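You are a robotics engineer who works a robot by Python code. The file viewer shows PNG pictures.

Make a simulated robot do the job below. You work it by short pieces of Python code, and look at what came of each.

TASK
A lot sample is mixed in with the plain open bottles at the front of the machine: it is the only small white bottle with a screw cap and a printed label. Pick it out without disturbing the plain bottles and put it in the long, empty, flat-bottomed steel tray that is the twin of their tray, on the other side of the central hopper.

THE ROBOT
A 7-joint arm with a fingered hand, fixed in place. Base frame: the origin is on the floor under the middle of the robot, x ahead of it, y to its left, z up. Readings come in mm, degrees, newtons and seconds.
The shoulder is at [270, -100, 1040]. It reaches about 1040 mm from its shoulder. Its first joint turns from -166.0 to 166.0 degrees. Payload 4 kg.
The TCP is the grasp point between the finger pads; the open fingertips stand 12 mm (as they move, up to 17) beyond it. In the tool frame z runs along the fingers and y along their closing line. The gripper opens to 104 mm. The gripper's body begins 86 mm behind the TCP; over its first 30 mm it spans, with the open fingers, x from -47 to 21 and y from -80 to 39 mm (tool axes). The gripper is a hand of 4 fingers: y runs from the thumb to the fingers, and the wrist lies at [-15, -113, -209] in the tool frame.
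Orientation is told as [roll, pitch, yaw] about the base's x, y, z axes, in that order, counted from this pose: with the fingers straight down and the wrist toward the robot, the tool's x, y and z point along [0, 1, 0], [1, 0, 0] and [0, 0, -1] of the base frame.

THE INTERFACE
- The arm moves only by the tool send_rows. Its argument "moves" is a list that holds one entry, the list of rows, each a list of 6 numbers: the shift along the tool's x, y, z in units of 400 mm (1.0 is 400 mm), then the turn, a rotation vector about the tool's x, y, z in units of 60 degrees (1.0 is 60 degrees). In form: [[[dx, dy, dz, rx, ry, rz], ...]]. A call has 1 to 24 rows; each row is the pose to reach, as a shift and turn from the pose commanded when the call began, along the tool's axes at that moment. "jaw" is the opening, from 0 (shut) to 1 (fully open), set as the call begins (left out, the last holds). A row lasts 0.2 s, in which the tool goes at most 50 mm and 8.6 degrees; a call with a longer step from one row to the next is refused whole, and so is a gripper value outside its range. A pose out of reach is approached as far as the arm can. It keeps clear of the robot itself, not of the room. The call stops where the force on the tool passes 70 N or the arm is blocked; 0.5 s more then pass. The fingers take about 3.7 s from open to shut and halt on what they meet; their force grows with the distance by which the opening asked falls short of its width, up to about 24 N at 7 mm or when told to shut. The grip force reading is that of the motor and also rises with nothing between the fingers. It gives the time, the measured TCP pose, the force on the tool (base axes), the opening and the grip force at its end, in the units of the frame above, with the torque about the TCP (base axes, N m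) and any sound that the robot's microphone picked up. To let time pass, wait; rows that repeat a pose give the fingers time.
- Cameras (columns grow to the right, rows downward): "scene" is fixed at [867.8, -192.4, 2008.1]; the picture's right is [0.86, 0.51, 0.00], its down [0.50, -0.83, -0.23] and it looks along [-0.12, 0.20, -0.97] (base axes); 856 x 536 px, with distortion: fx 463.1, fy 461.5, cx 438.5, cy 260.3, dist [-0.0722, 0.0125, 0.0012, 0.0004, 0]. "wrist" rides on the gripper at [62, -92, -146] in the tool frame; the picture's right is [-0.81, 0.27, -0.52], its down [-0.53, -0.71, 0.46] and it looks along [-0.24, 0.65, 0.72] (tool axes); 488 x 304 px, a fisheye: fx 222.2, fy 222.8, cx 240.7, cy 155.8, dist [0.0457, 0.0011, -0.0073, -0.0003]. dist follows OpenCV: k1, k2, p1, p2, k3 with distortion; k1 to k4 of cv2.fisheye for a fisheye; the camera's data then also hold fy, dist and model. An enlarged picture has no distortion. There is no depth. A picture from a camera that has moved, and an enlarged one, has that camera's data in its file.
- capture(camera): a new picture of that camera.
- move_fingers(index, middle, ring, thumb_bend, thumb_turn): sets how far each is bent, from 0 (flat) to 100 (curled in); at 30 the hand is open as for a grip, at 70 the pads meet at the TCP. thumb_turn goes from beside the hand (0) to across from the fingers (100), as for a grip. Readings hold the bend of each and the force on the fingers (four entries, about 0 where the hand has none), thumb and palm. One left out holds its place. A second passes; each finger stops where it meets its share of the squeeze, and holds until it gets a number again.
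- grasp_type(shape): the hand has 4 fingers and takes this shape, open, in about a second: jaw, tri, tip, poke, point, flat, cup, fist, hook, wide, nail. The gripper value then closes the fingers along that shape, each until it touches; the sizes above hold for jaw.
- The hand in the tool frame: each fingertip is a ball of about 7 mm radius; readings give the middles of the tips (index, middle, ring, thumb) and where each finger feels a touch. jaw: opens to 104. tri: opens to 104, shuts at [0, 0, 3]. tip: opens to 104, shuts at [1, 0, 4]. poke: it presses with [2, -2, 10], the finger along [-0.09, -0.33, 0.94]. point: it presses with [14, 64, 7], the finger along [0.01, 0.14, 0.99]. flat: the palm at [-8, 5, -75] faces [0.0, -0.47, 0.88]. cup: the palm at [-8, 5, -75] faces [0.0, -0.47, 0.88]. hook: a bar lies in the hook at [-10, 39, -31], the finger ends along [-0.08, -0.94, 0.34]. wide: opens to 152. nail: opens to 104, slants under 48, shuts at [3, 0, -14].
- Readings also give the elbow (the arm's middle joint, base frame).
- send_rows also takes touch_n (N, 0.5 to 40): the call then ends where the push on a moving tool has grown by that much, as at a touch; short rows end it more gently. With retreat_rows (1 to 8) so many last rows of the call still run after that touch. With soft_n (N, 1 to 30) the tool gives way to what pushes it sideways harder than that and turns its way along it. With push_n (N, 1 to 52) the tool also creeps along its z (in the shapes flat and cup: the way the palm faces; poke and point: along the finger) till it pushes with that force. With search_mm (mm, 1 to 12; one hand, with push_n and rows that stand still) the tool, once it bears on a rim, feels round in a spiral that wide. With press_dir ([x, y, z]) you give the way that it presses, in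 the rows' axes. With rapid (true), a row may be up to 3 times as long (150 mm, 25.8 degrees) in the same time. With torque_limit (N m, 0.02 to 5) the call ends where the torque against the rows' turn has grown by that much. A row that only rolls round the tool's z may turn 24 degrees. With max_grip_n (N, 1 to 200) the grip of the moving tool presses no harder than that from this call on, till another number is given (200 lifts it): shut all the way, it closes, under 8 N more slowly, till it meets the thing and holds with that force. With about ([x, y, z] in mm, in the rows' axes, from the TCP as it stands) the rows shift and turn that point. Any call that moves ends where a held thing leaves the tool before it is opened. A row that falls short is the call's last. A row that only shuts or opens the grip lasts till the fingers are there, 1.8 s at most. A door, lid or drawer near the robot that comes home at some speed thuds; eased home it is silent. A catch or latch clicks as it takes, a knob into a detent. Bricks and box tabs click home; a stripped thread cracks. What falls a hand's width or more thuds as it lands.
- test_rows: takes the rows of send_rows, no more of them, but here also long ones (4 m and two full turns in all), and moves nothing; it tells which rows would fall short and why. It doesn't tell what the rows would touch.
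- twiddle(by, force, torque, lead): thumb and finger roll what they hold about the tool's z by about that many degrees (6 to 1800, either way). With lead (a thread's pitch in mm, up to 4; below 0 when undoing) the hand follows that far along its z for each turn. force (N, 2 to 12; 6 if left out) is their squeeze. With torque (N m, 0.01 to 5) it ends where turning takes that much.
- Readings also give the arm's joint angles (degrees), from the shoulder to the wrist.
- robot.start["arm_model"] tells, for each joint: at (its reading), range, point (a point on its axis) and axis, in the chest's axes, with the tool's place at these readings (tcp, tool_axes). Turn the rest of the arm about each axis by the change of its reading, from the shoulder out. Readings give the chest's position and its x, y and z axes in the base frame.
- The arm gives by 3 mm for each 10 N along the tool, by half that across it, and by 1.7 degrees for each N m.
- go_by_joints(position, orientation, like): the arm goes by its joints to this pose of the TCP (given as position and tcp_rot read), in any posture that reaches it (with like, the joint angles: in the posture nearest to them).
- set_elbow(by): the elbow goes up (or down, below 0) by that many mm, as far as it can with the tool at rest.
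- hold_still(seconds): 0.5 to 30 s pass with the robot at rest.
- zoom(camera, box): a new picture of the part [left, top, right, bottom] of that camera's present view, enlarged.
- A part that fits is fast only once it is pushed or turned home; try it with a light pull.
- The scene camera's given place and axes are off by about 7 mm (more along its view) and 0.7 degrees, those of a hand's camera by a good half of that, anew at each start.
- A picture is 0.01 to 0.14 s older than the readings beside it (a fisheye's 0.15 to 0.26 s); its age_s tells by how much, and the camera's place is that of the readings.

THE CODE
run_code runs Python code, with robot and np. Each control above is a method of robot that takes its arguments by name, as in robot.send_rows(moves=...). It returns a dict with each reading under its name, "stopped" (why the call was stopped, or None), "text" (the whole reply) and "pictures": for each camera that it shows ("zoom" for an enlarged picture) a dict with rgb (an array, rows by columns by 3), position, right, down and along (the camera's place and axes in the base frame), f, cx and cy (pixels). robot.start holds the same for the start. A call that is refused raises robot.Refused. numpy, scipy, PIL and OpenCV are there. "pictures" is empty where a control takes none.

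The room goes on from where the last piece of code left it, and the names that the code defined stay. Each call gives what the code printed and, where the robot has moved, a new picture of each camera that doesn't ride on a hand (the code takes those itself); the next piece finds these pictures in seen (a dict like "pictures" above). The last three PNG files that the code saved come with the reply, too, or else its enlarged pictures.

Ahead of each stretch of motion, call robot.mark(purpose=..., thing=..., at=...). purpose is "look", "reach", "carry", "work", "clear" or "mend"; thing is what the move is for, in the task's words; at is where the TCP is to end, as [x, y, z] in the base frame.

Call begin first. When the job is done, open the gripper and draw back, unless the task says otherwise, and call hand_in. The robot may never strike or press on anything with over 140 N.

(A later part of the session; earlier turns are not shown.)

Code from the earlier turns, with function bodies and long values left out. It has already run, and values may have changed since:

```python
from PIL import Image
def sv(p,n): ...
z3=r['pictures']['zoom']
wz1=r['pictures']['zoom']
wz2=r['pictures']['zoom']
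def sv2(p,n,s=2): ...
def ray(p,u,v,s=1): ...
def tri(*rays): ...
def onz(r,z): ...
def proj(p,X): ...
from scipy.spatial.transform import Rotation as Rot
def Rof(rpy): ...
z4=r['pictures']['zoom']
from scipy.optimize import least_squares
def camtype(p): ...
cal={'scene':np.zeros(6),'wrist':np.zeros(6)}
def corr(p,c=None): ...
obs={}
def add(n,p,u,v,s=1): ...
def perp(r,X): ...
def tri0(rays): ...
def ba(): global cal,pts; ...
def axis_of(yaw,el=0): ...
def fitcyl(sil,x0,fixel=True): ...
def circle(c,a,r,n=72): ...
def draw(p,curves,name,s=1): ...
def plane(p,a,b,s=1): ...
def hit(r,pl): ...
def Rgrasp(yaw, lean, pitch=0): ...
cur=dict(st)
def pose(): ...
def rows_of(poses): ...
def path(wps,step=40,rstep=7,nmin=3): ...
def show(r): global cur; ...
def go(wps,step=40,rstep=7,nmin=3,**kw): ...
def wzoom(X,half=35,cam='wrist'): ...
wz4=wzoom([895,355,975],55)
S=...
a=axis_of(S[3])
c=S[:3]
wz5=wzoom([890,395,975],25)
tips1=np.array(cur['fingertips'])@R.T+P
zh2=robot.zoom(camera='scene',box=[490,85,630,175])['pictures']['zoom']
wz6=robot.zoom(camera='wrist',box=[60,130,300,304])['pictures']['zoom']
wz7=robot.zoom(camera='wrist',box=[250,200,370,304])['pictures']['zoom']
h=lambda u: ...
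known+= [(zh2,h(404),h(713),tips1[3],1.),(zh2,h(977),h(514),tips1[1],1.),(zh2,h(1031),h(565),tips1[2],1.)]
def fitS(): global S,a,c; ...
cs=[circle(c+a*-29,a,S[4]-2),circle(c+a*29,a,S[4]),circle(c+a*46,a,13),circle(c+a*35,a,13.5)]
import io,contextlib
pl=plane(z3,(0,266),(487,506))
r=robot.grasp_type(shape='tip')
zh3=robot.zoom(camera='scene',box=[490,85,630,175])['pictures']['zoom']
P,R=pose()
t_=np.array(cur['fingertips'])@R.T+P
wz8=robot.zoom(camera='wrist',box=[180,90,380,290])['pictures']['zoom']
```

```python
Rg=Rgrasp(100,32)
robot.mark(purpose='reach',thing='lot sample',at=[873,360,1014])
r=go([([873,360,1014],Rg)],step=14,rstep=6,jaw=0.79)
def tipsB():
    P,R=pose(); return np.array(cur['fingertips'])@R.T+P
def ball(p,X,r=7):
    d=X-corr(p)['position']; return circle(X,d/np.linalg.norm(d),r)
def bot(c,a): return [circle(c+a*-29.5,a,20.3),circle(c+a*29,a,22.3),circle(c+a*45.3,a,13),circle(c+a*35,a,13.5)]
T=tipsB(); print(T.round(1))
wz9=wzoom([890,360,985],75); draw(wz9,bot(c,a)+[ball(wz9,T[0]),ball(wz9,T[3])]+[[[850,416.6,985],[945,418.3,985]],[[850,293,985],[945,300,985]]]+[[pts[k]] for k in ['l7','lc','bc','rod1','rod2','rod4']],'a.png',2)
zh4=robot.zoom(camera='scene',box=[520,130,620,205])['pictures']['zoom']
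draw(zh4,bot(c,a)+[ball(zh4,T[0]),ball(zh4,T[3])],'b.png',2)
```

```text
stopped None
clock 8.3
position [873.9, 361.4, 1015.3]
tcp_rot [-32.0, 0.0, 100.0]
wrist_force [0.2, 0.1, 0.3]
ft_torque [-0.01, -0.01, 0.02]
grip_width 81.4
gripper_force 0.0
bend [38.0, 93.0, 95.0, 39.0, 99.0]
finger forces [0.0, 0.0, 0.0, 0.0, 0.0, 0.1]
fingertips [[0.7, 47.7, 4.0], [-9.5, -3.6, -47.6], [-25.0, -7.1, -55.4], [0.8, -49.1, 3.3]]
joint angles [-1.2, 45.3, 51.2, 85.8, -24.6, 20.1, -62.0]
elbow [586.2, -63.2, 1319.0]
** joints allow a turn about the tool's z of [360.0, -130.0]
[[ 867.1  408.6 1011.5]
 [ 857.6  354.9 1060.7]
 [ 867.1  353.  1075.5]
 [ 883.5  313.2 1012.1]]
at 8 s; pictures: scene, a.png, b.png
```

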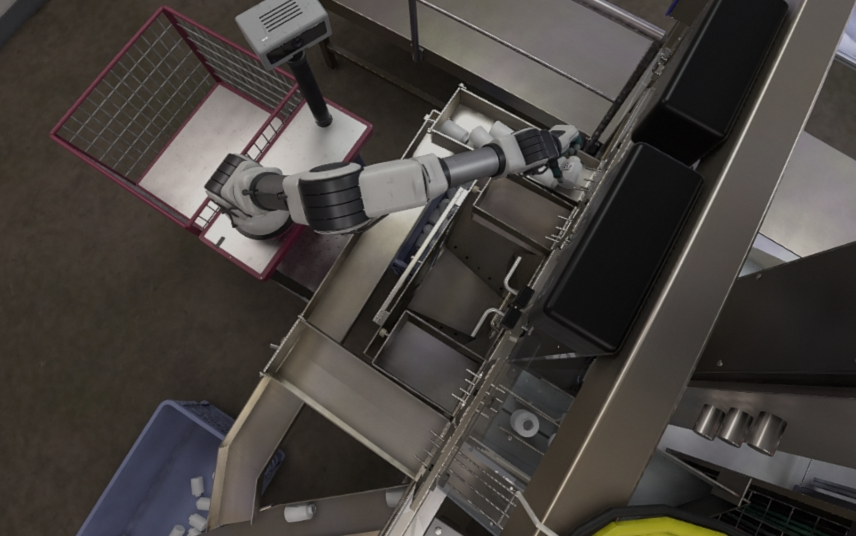

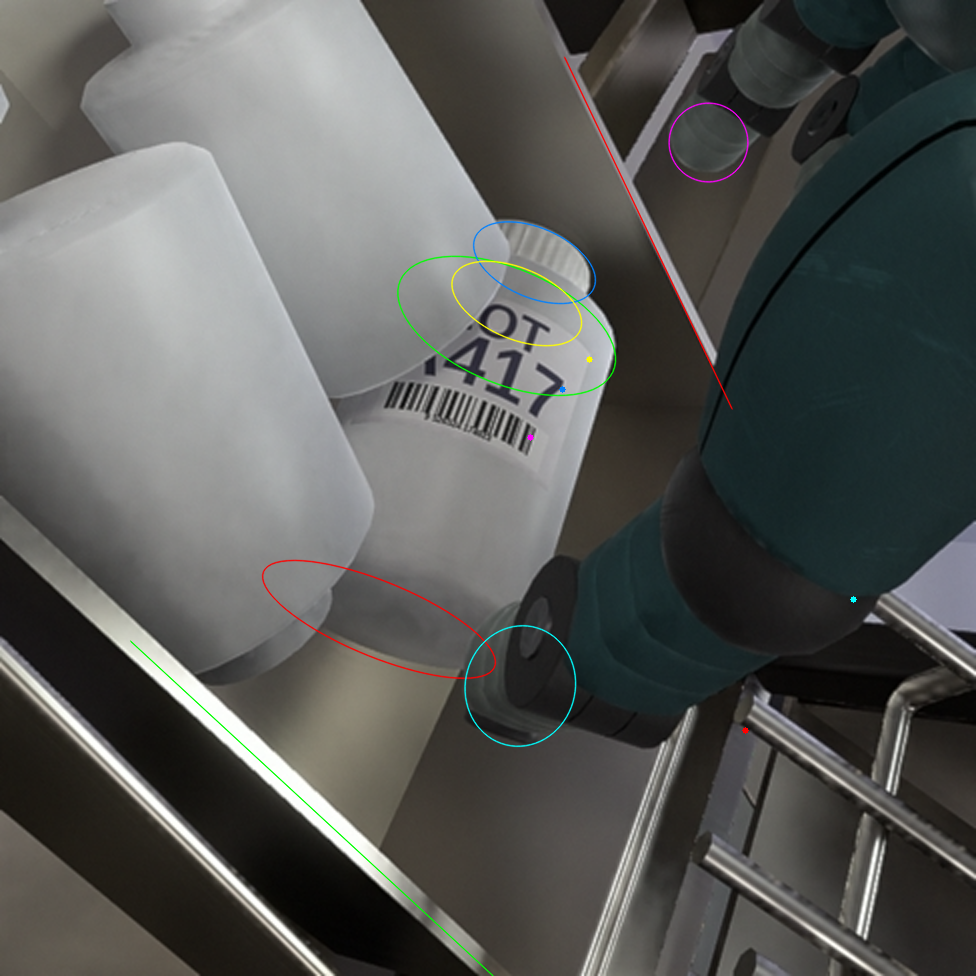

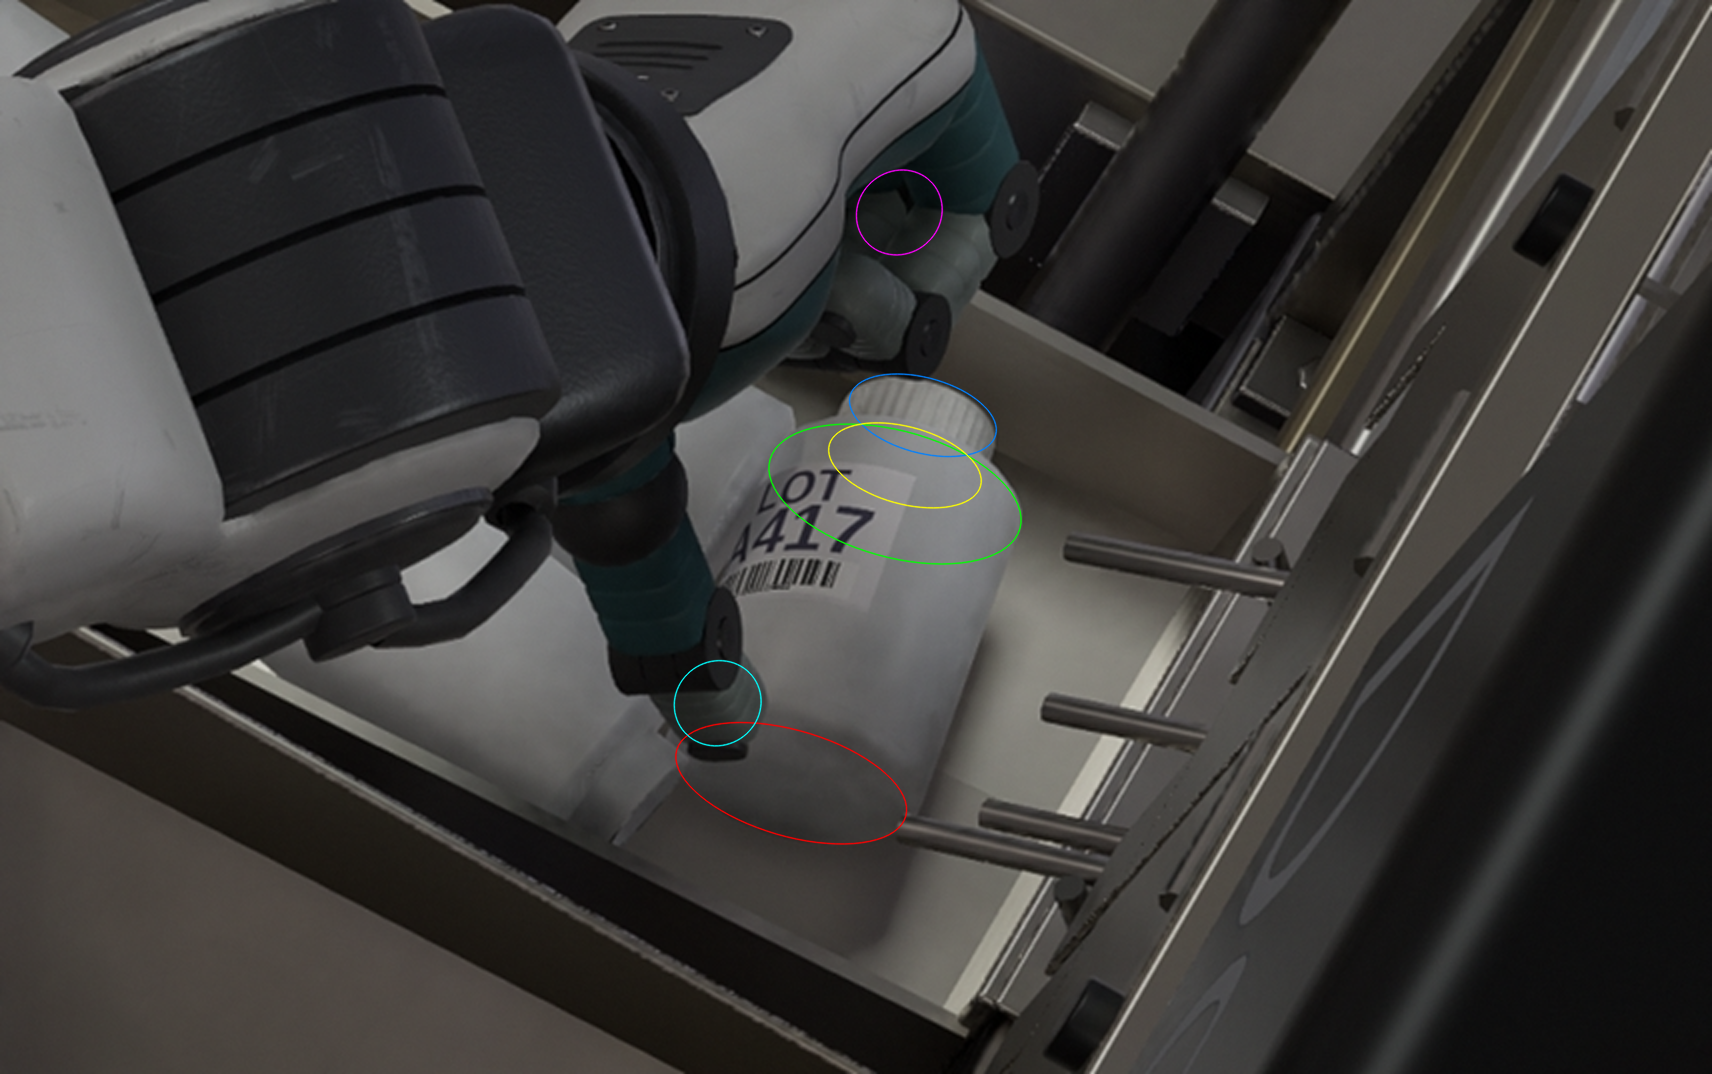

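```python
it=np.array([0.8,46.2,4.1])
tcp_for=lambda X:np.array(X,float)-Rg@it
W=[tcp_for([881,408.5,985]),tcp_for([886,406.3,975]),tcp_for([889.7,405.2,966.5])]
print(np.round(W,1))
robot.mark(purpose='reach',thing='lot sample',at=W[-1].round(0).tolist())
r=go([(w,Rg) for w in W],step=4.5,jaw=0.757,touch_n=4)
print(r['text'])
def look():
    global wzz,szz
    T=tipsB(); print(T.round(1)); P,R=pose()
    wzz=wzoom(P,60); draw(wzz,bot(c,a)+[ball(wzz,T[0]),ball(wzz,T[3])],'a.png',2)
    szz=robot.zoom(camera='scene',box=[520,130,620,205])['pictures']['zoom']
    draw(szz,bot(c,a)+[ball(szz,T[0]),ball(szz,T[3])],'b.png',2)
look()
```

```text
[[887.6 362.7 988.9]
 [892.6 360.5 978.9]
 [896.3 359.4 970.4]]
stopped None
clock 11.6
position [896.2, 357.9, 968.7]
tcp_rot [-32.0, 0.1, 99.8]
wrist_force [1.0, -0.5, 0.3]
ft_torque [-0.02, -0.05, 0.0]
grip_width 78.1
gripper_force 0.0
bend [39.0, 93.0, 95.0, 40.0, 99.0]
finger forces [0.2, 0.1, 0.1, 0.1, 0.3, 0.0]
fingertips [[-0.4, 47.5, 3.0], [-9.5, -3.6, -47.6], [-25.0, -7.1, -55.4], [-0.1, -48.6, 3.1]]
joint angles [-1.9, 50.2, 49.5, 84.1, -26.2, 17.8, -63.8]
elbow [613.6, -59.0, 1289.8]
** joints allow a turn about the tool's z of [360.0, -130.0]
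clock: 11.6
position: [896.2, 357.9, 968.7]
tcp_rot: [-32.0, 0.1, 99.8]
wrist_force: [1.0, -0.5, 0.3]
ft_torque: [-0.02, -0.05, 0.0]
grip_width: 78.1
gripper_force: 0.0
shape: tip
bend: [39.0, 93.0, 95.0, 40.0, 99.0]
finger forces: [0.2, 0.1, 0.1, 0.1, 0.3, 0.0]
fingertips: [[-0.4, 47.5, 3.0], [-9.5, -3.6, -47.6], [-25.0, -7.1, -55.4], [-0.1, -48.6, 3.1]]
joint angles: [-1.9, 50.2, 49.5, 84.1, -26.2, 17.8, -63.8]
elbow: [613.6, -59.0, 1289.8]
joints allow a turn about the tool's z of: [360.0, -130.0]
chest position: [272.6, 0.7, 1038.9]
chest axes: [[1.0, 0.0, -0.0019], [0.0, 1.0, 0.0002], [0.0019, -0.0002, 1.0]]
[[ 890.   405.   966.3]
 [ 879.9  351.5 1014.1]
 [ 889.4  349.6 1028.9]
 [ 906.2  310.3  966.2]]
at 12 s; pictures: scene, a.png, b.png
```

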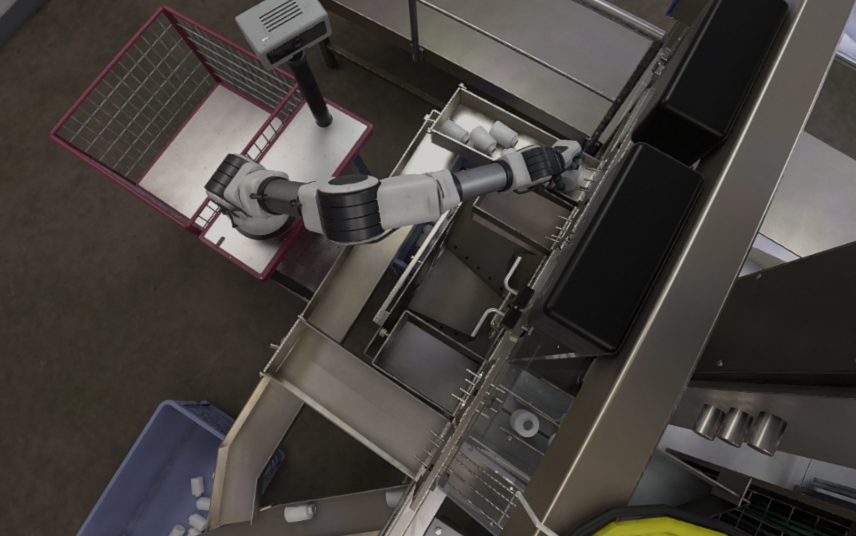

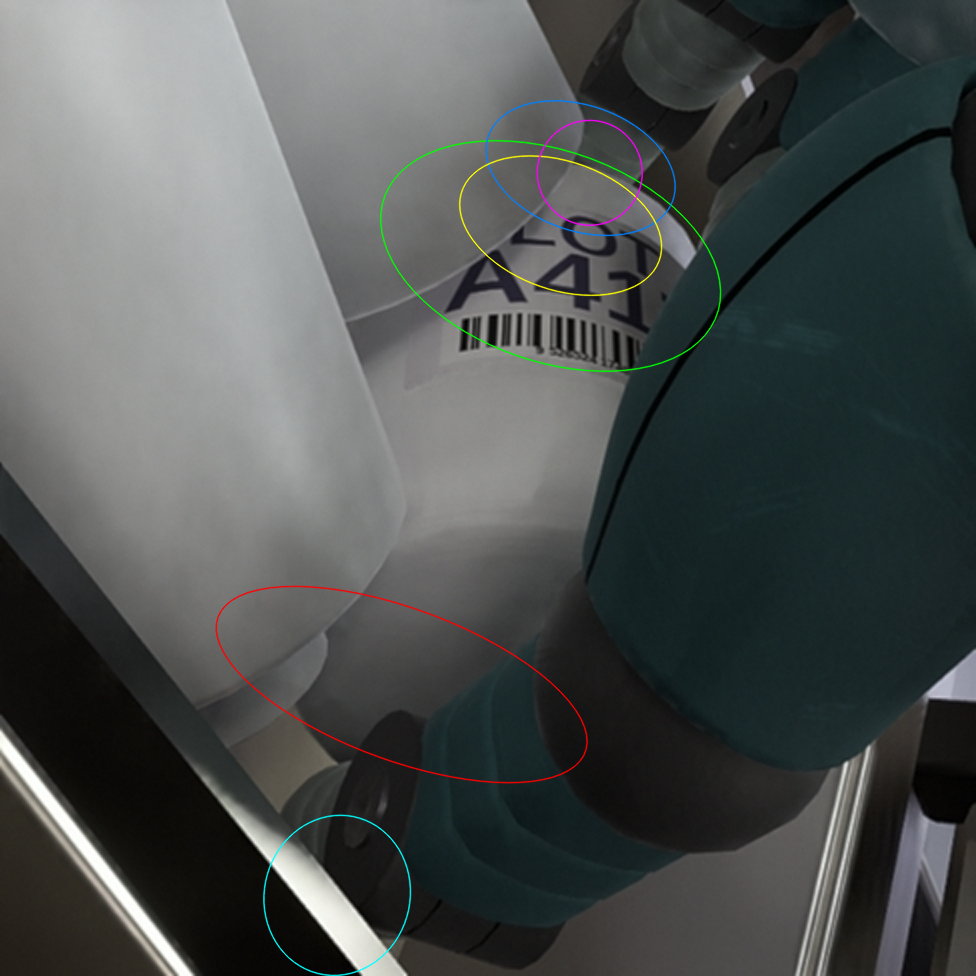

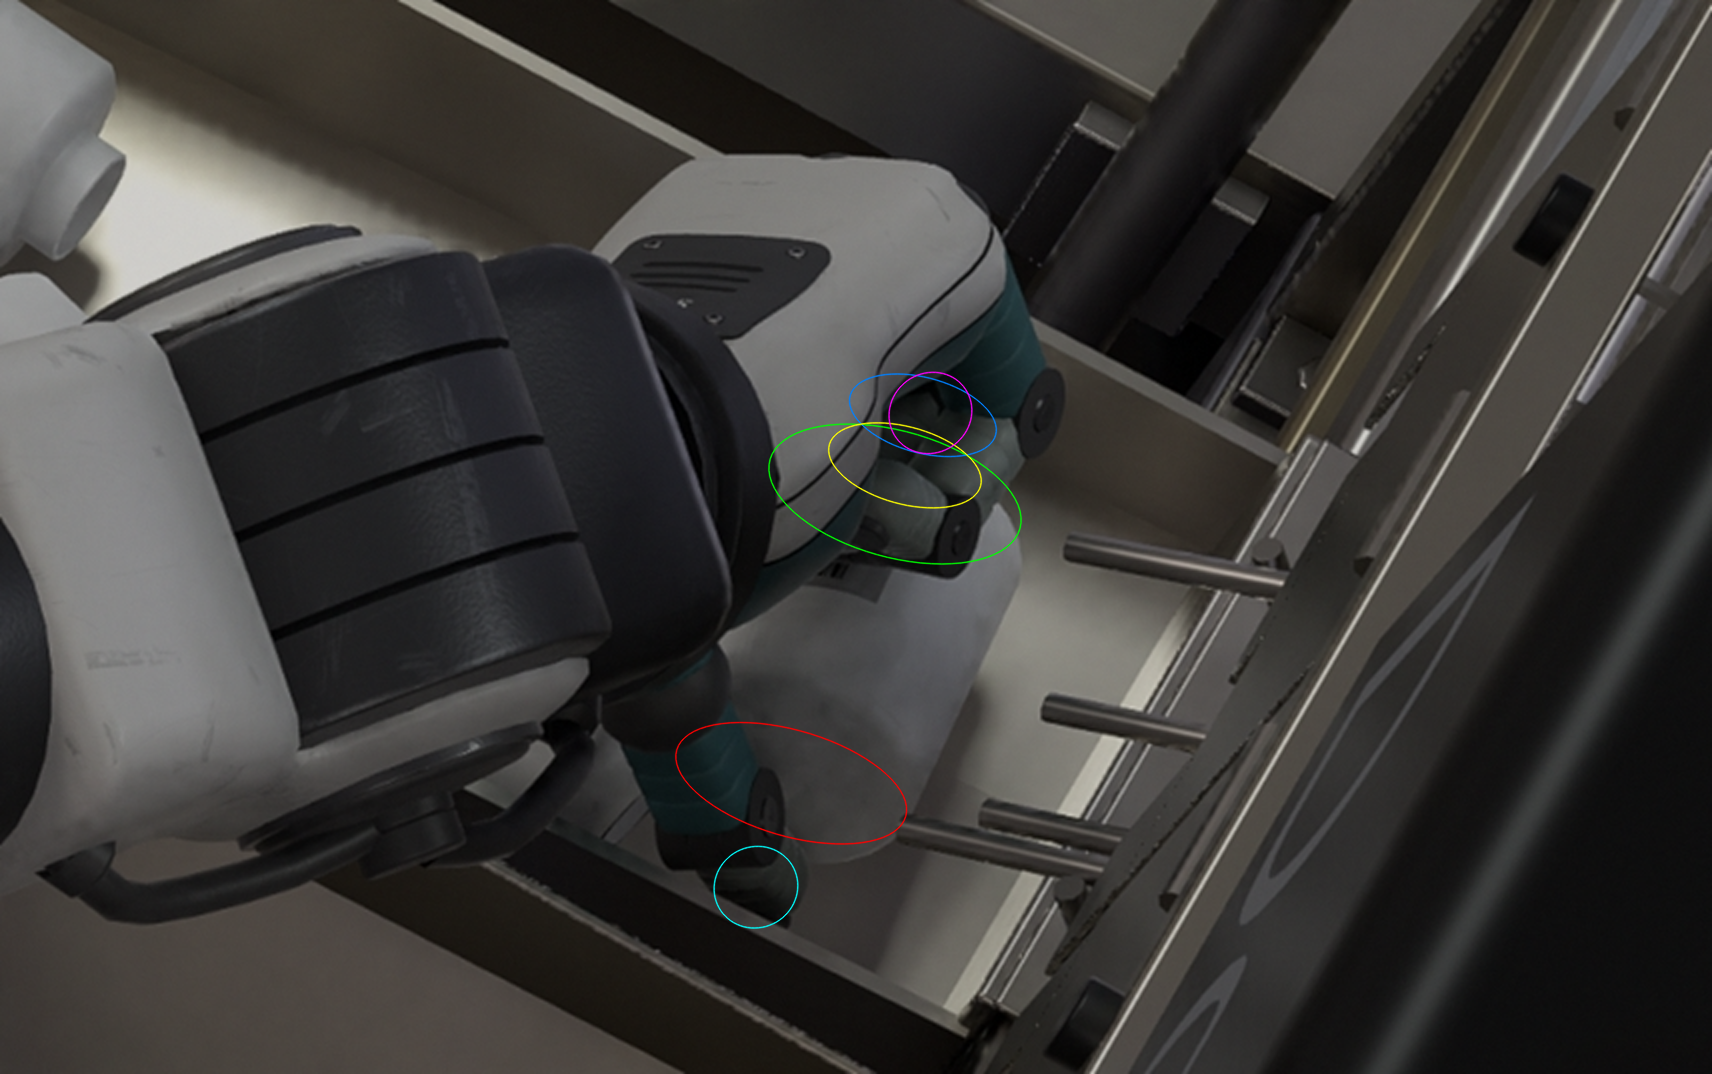

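```python
wA=wzoom([893,370,985],32); sv2(wA,'a.png')
sA=robot.zoom(camera='scene',box=[545,148,605,195])['pictures']['zoom']
im=np.clip((sA['rgb']/255.)**0.7*300,0,255).astype(np.uint8); Image.fromarray(im).resize((1712,1074),Image.LANCZOS).save('b.png')
wB=wzoom([885,360,975],100); sv2(wB,'c.png')
```

```text
at 12 s; pictures: a.png, b.png, c.png
```

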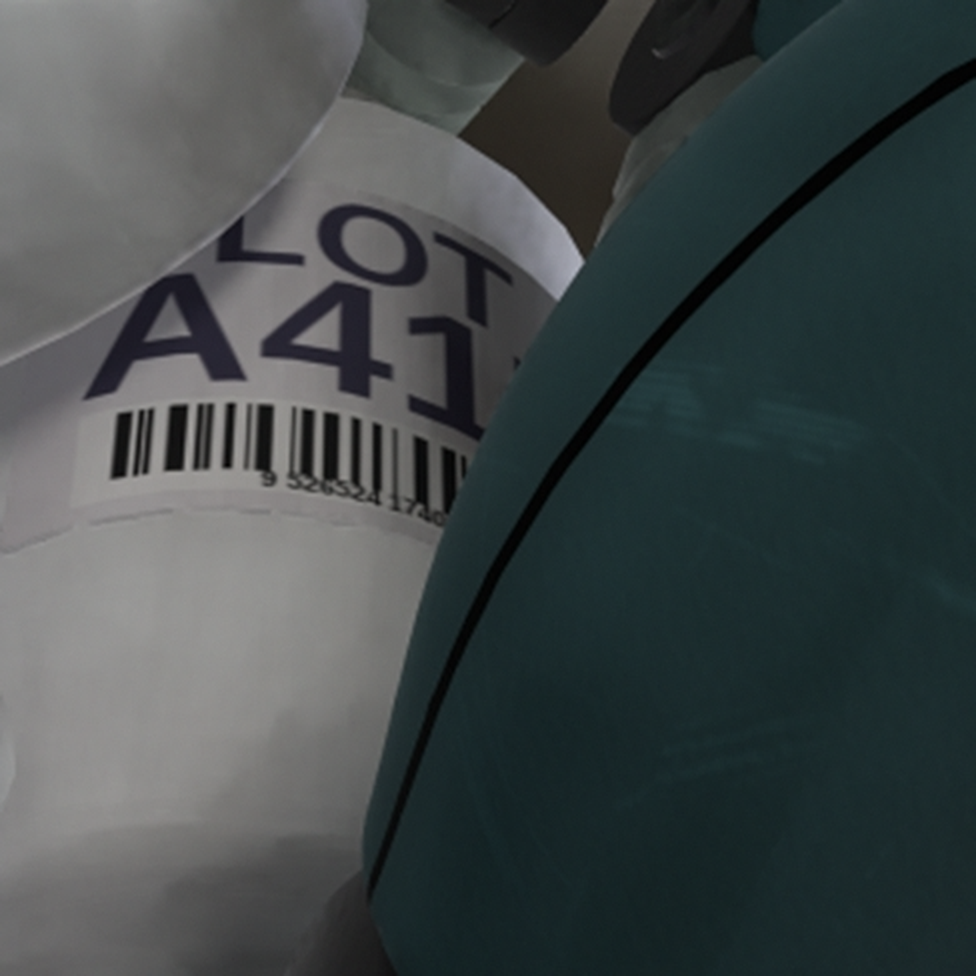

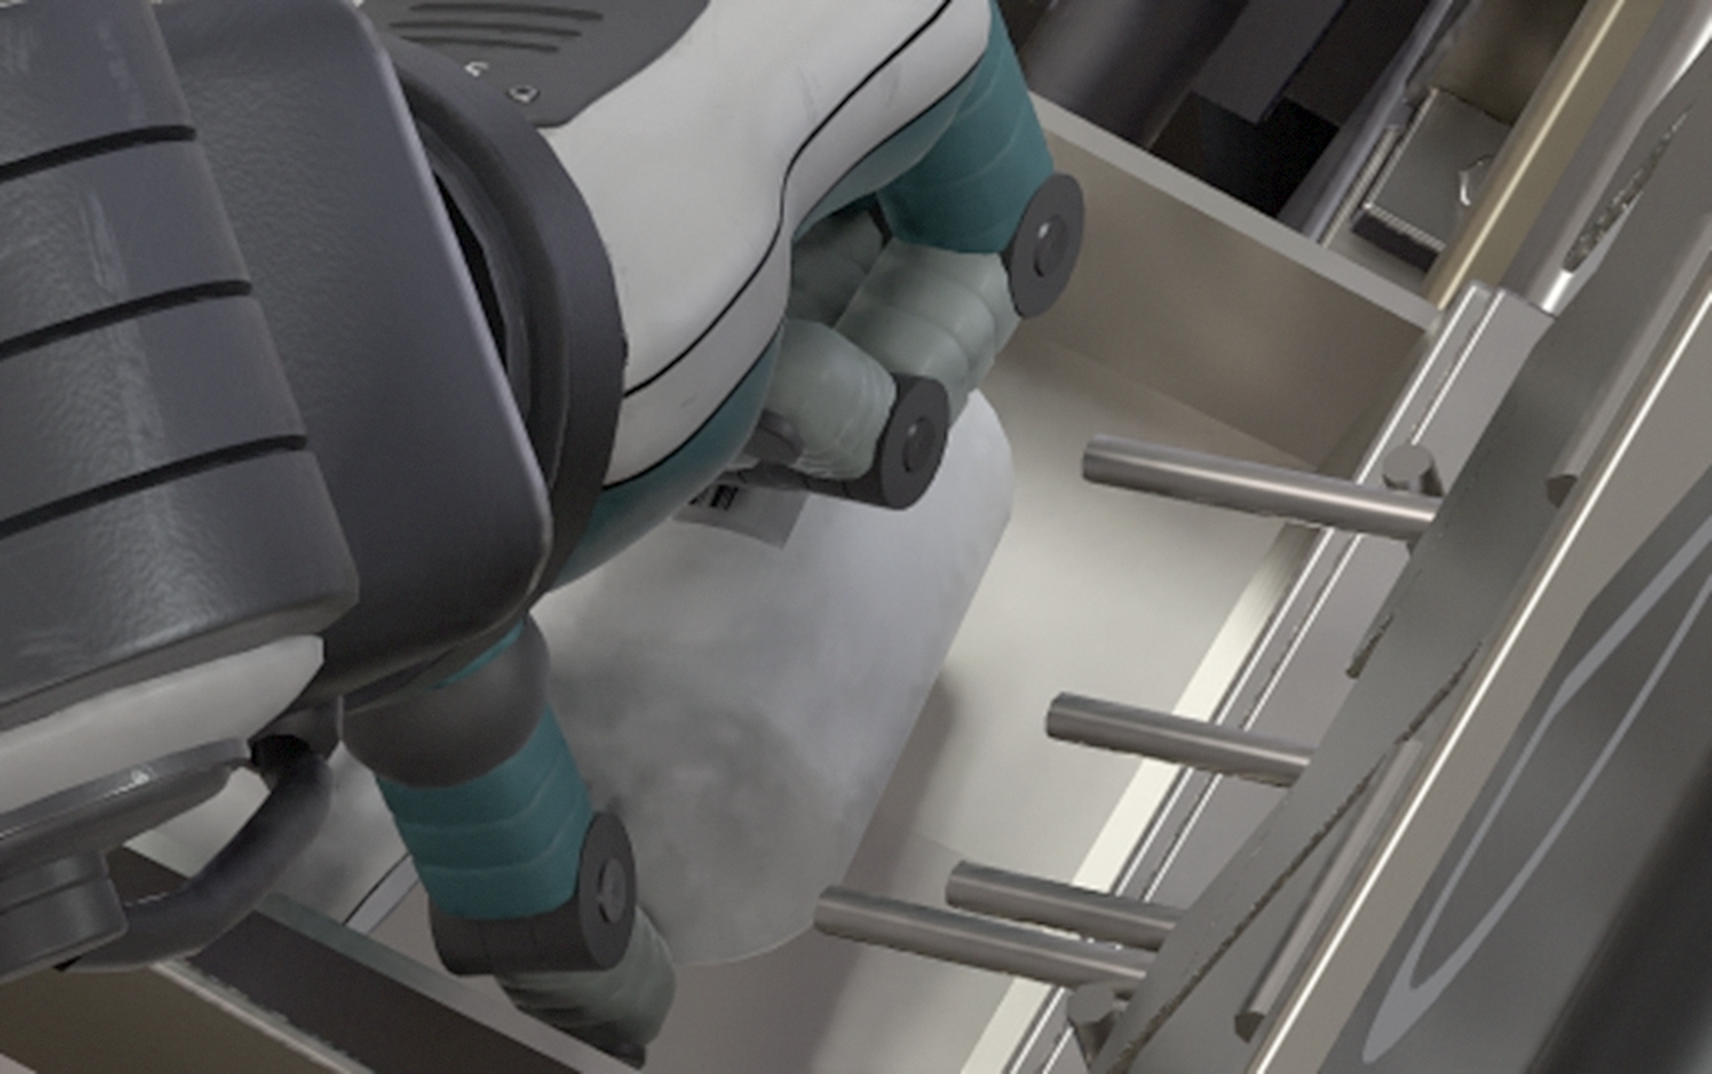

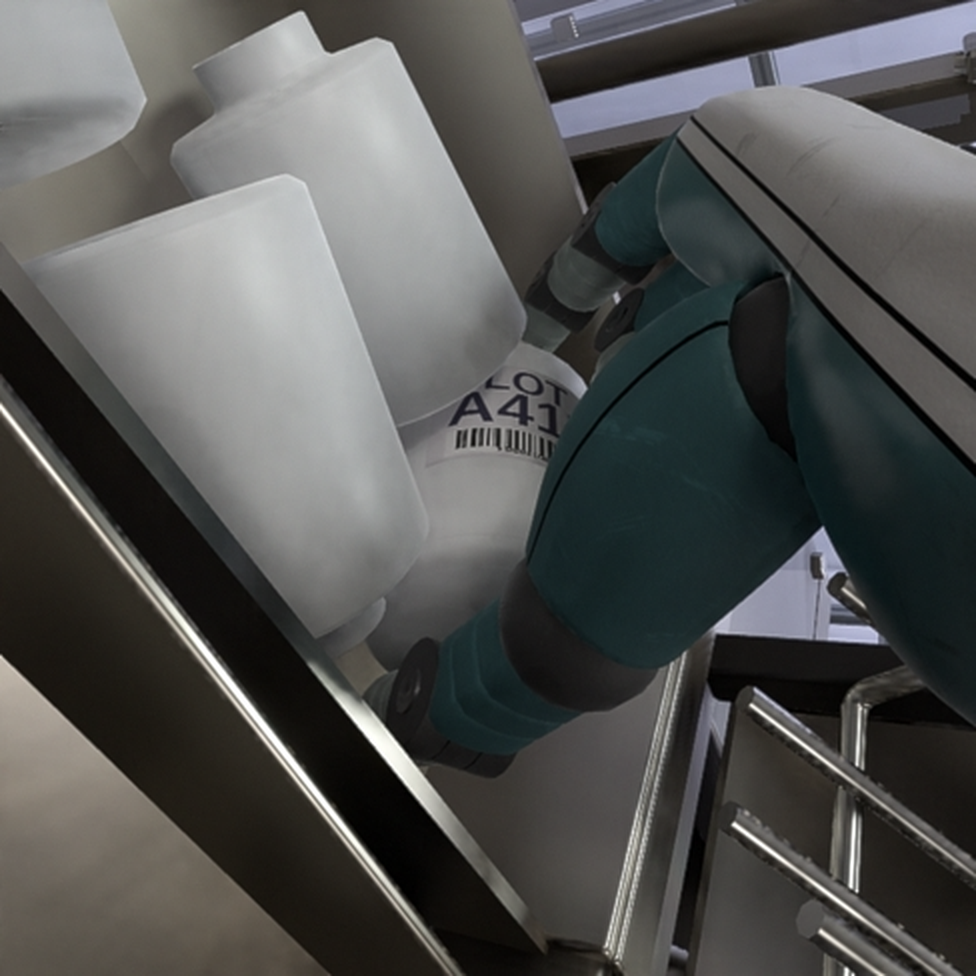

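```python
c0=c.copy();a0=a.copy()
def oncyl(r,rad=22.3):
    o,d=r; w=o-c0; wp=w-a0*(w@a0); dp=d-a0*(d@a0)
    t=min(np.roots([dp@dp,2*wp@dp,wp@wp-rad**2]).real); return o+t*d-c0
M={'4left':oncyl(ray(corr(wz4),418,412,2)),'Ttr':oncyl(ray(corr(wz4),475,321,2)),'Tb':oncyl(ray(corr(wz4),470,359,2)),'4b':oncyl(ray(corr(wz4),448,428,2)),'9':oncyl(ray(corr(wz4),438,476,2)),'Lr':oncyl(ray(corr(wz4),416,375,2)),'lbr':oncyl(ray(corr(z4),386,283)),'bbr':oncyl(ray(corr(z4),359,263))}
O=[('4left',wA,261,349),('Ttr',wA,514,277),('Tb',wA,476,322),('4b',wA,355,395),('9',wA,268,479),('Lr',wA,305,261),('lbr',sA,785,548),('bbr',sA,730,512)]
def fitpose(O,sil,x0):
    def f(x):
        Rb=Rot.from_rotvec(np.radians(x[3:])).as_matrix(); cc=x[:3]; aa=Rb@a0; res=[]
        for n,p,u,v in O: res+=list(perp(ray(corr(p),u,v,2),cc+Rb@M[n]))
        for p,u,v,ax,rad in sil:
            o,d=ray(corr(p),u,v,2)
            if ax is None:
                n=np.cross(aa,d);n/=np.linalg.norm(n); res.append(abs((o-cc)@n)-22.3)
            else:
                q=cc+aa*ax; X=o+d*((q-o)@aa)/(d@aa); res.append((np.linalg.norm(X-q)-rad)*0.7)
        return res
    s=least_squares(f,x0); Rb=Rot.from_rotvec(np.radians(s.x[3:])).as_matrix(); print(s.x.round(1),np.abs(s.fun).max().round(1)); return s.x[:3],Rb@a0
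c,a=fitpose(O,[(sA,1000,545,None,0),(sA,845,870,None,0),(sA,710,964,-29,20.7),(sA,800,935,-29,20.7),(wzz,300,710,-29,20.7),(wzz,338,762,-29,20.7),(wA,420,122,29,22),(wA,515,175,29,22)],np.r_[c0+[0,-8,8],-20,0,0])
print('axis',a.round(2),'cap',(c+a*44.5).round(1),'base',(c-a*29.5).round(1))
for t in tipsB()[[0,3]]:
    w=t-c; print('ax',round(w@a,1),'rad',(w-a*(w@a)).round(1))
print([C[:,2].min().round(1) for C in bot(c,a)])
T=tipsB();draw(wzz,bot(c,a)+[ball(wzz,T[0]),ball(wzz,T[3])],'a.png',2);draw(sA,bot(c,a)+[ball(sA,T[0]),ball(sA,T[3])],'b.png',1)
```

```text
[897.9 356.1 971.3 -10.7  -2.1  -6. ] 2.6
axis [-0.07  0.98 -0.19] cap [894.9 399.7 962.9] base [900.  327.2 976.9]
ax 49.4 rad [-4.5  0.5  4.3]
ax -44.4 rad [  5.2  -2.2 -13.5]
[np.float64(957.0), np.float64(943.9), np.float64(950.0), np.float64(951.4)]
at 12 s; pictures: a.png, b.png
```

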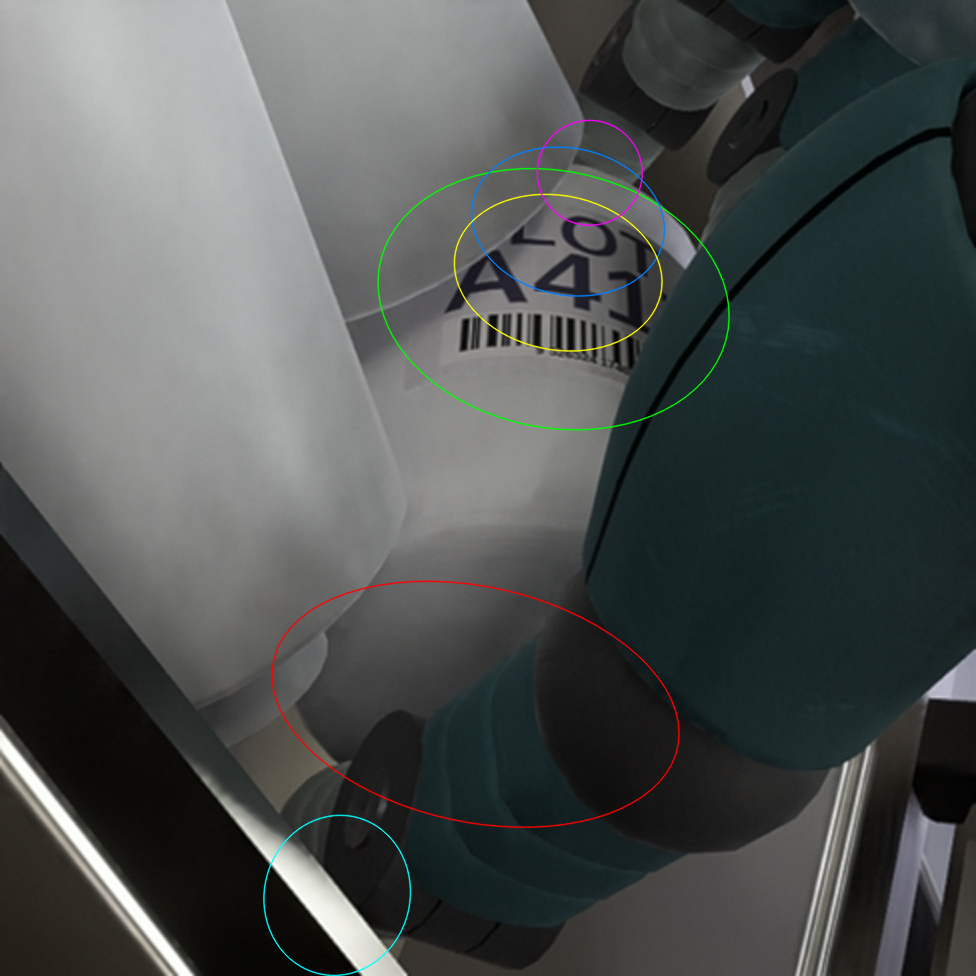

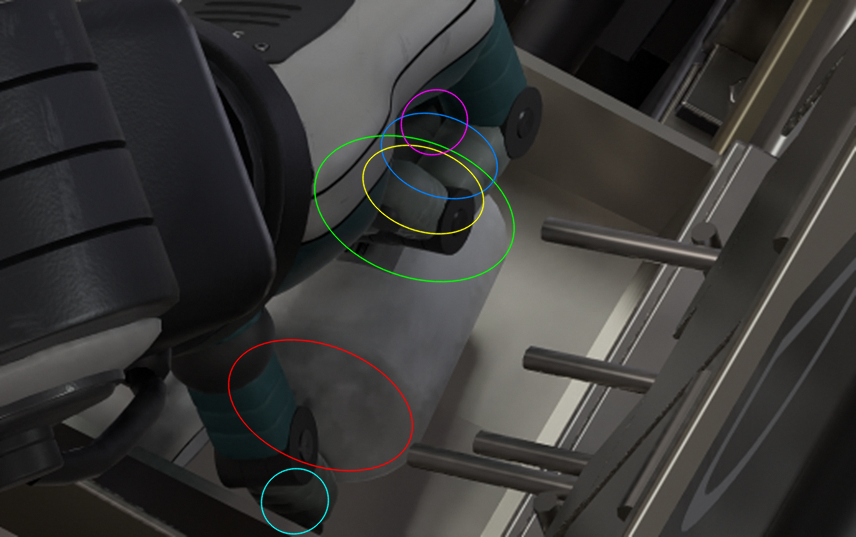

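```python
P,R=pose();T=tipsB()
hx=np.cross(R[:,1],[0,0,1.]);hx/=np.linalg.norm(hx)
dR=(Rot.from_euler('z',-2.5,degrees=True)*Rot.from_rotvec(np.radians(-6)*hx)).as_matrix()
R2=dR@R;P2=T[0]+dR@(P-T[0])
print(P2,T[0]+dR@(T[3]-T[0]))
robot.mark(purpose='reach',thing='lot sample',at=P2.round(0).tolist())
r=go([(P2,R2)],step=4,rstep=2.5)
look()
```

```text
[894.07314673 358.18361784 973.65143893] [901.96185493 310.19849148 976.25450084]
stopped None
clock 13.3
position [893.6, 358.0, 973.7]
tcp_rot [-32.1, 6.0, 97.8]
wrist_force [-0.2, -0.8, 0.7]
ft_torque [0.0, 0.01, 0.0]
grip_width 77.6
gripper_force 0.2
bend [39.0, 93.0, 95.0, 40.0, 99.0]
finger forces [0.0, 0.0, 0.0, 0.0, 0.0, 0.0]
fingertips [[-1.0, 45.4, 3.8], [-9.5, -3.6, -47.6], [-25.0, -7.1, -55.4], [-0.4, -47.4, 2.8]]
joint angles [-8.1, 46.7, 42.2, 82.3, -27.5, 21.2, -58.7]
elbow [592.9, -25.2, 1309.6]
** joints allow a turn about the tool's z of [70.0, -100.0]
[[ 890.4  402.8  966.3]
 [ 876.4  356.8 1019.2]
 [ 885.5  356.1 1034.3]
 [ 901.8  311.3  976.5]]
at 13 s; pictures: scene, a.png, b.png
```

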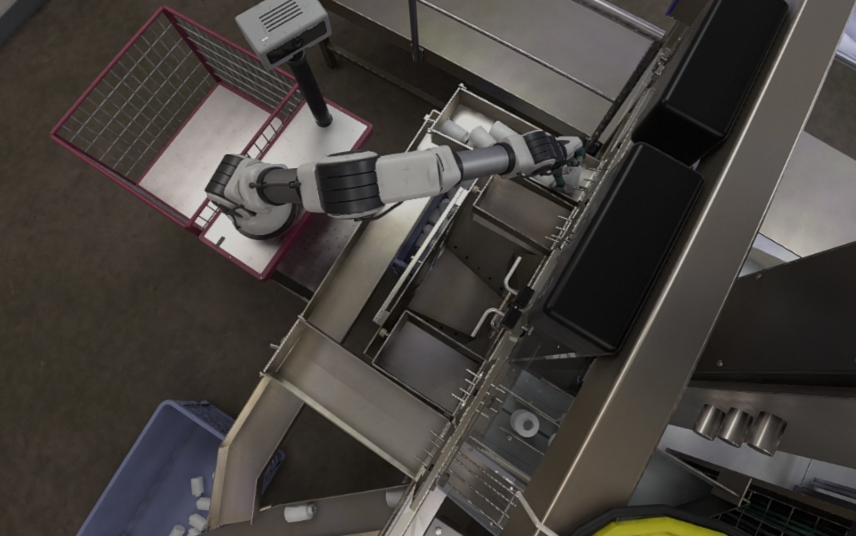

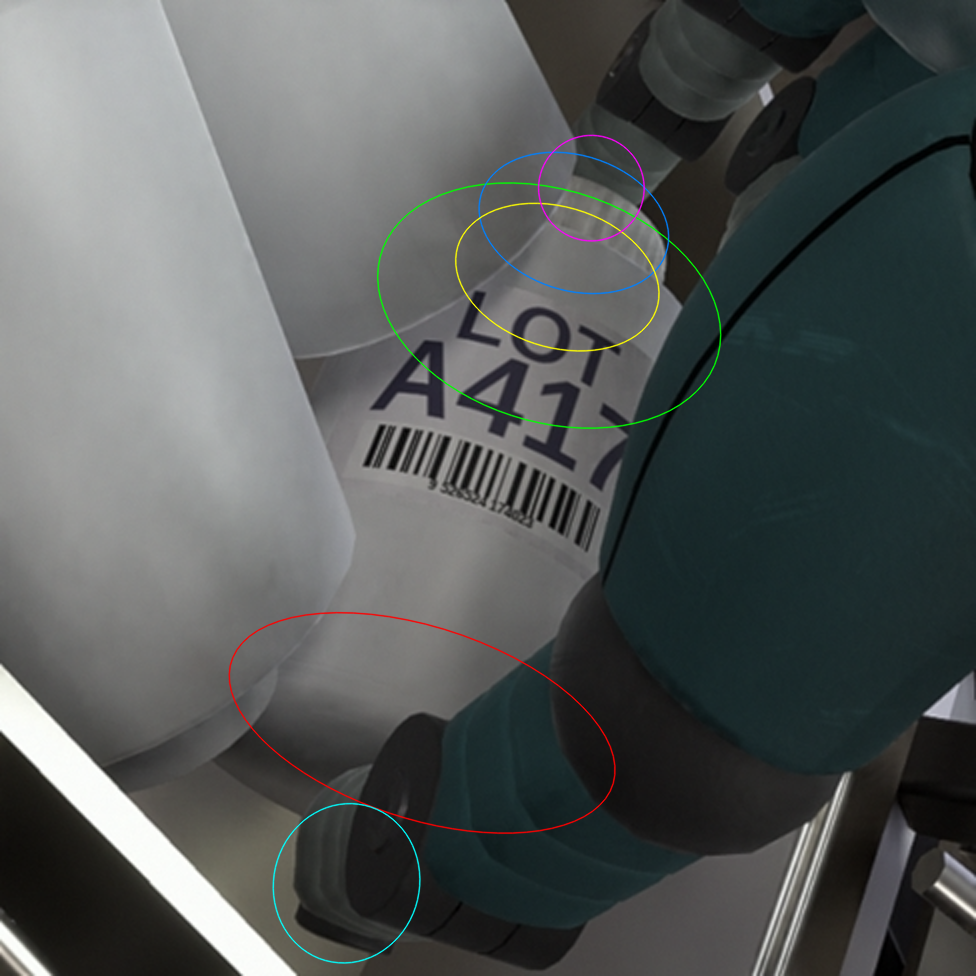

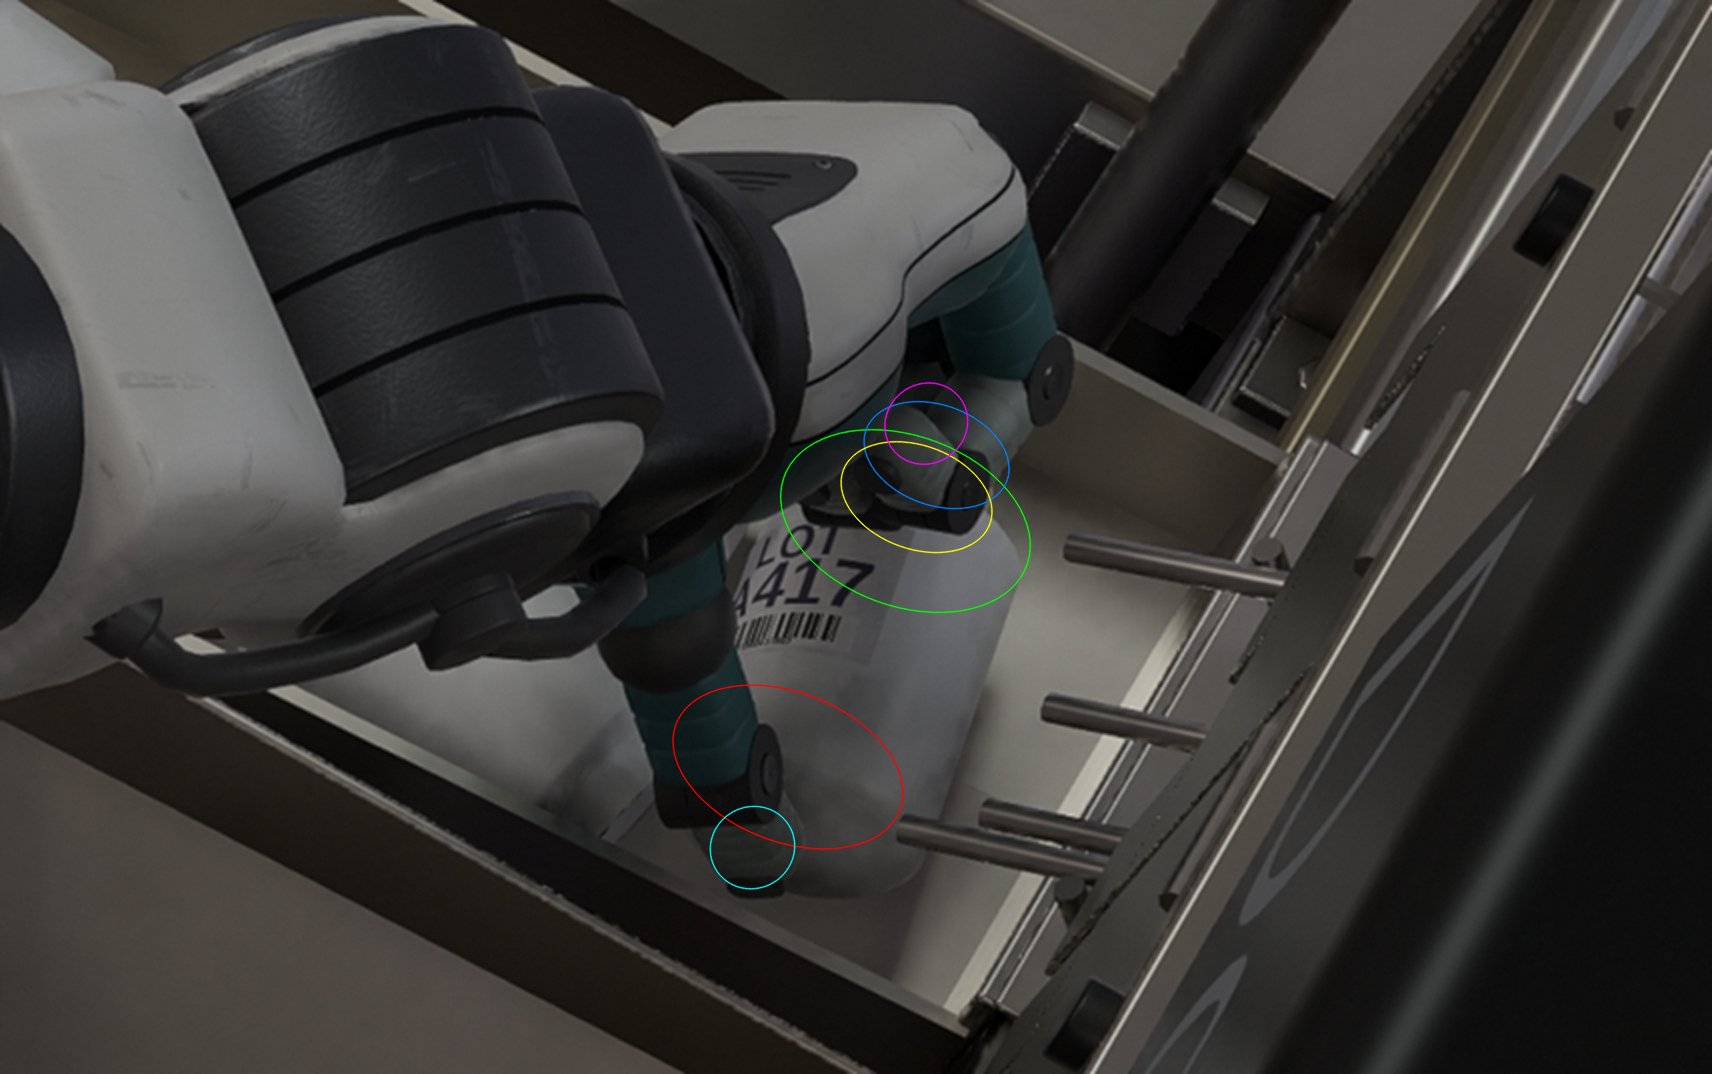

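```python
O=[('4left',wzz,455,400),('Ttr',wzz,622,350),('Tb',wzz,586,384),('4b',wzz,495,433),('9',wzz,433,485),('Lr',wzz,497,346),('lbr',szz,866,667),('bbr',szz,833,641)]
c,a=fitpose(O,[(szz,1012,600,None,0),(szz,940,810,None,0),(szz,835,897,-29,20.7)],np.r_[c0+[0,-8,0],0,0,0])
print('axis',a.round(2),'cap',(c+a*44.5).round(1),'base',(c-a*29.5).round(1))
rad=[]
for t in tipsB()[[0,3]]:
    w=t-c; rad.append(np.linalg.norm(w-a*(w@a))); print('ax',round(w@a,1),'rad',(w-a*(w@a)).round(1))
if rad[0]<7 and rad[1]<14:
    robot.mark(purpose='reach',thing='lot sample',at=list(cur['position']))
    r=robot.send_rows(moves=[[[0,0,0,0,0,0]]],jaw=0,max_grip_n=8); show(r)
    look()
```

```text
[ 9.012e+02  3.505e+02  9.670e+02 -1.800e+00 -2.000e-01 -1.600e+00] 1.0
axis [-0.15  0.99 -0.03] cap [894.6 394.5 965.6] base [905.5 321.4 967.9]
ax 53.3 rad [-2.9 -0.4  1. ]
ax -39.2 rad [-5.1 -0.5  8.3]
stopped None
clock 18.4
position [893.5, 358.1, 974.0]
tcp_rot [-32.1, 6.0, 97.8]
wrist_force [-0.3, 0.1, 0.2]
ft_torque [0.02, 0.01, 0.01]
grip_width 71.9
gripper_force 7.8
bend [43.0, 100.0, 100.0, 42.0, 100.0]
finger forces [7.5, 0.0, 0.0, 0.0, 7.5, 0.1]
fingertips [[0.1, 42.4, 4.8], [-8.9, -1.7, -59.3], [-25.0, -3.8, -66.2], [-0.1, -42.7, 2.5]]
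joint angles [-8.0, 46.7, 42.2, 82.3, -27.5, 21.2, -58.7]
elbow [592.9, -25.2, 1309.6]
** mean force [-0.07, 0.09, 0.37]
** touch [[-0.2, 37.0, 3.9], None, None, [0.3, -37.9, 2.6]]
** joints allow a turn about the tool's z of [70.0, -100.0]
[[ 890.3  399.8  965.5]
 [ 869.2  358.9 1028.8]
 [ 879.2  359.6 1043.4]
 [ 900.7  316.   976.4]]
at 19 s; pictures: scene, a.png, b.png
```

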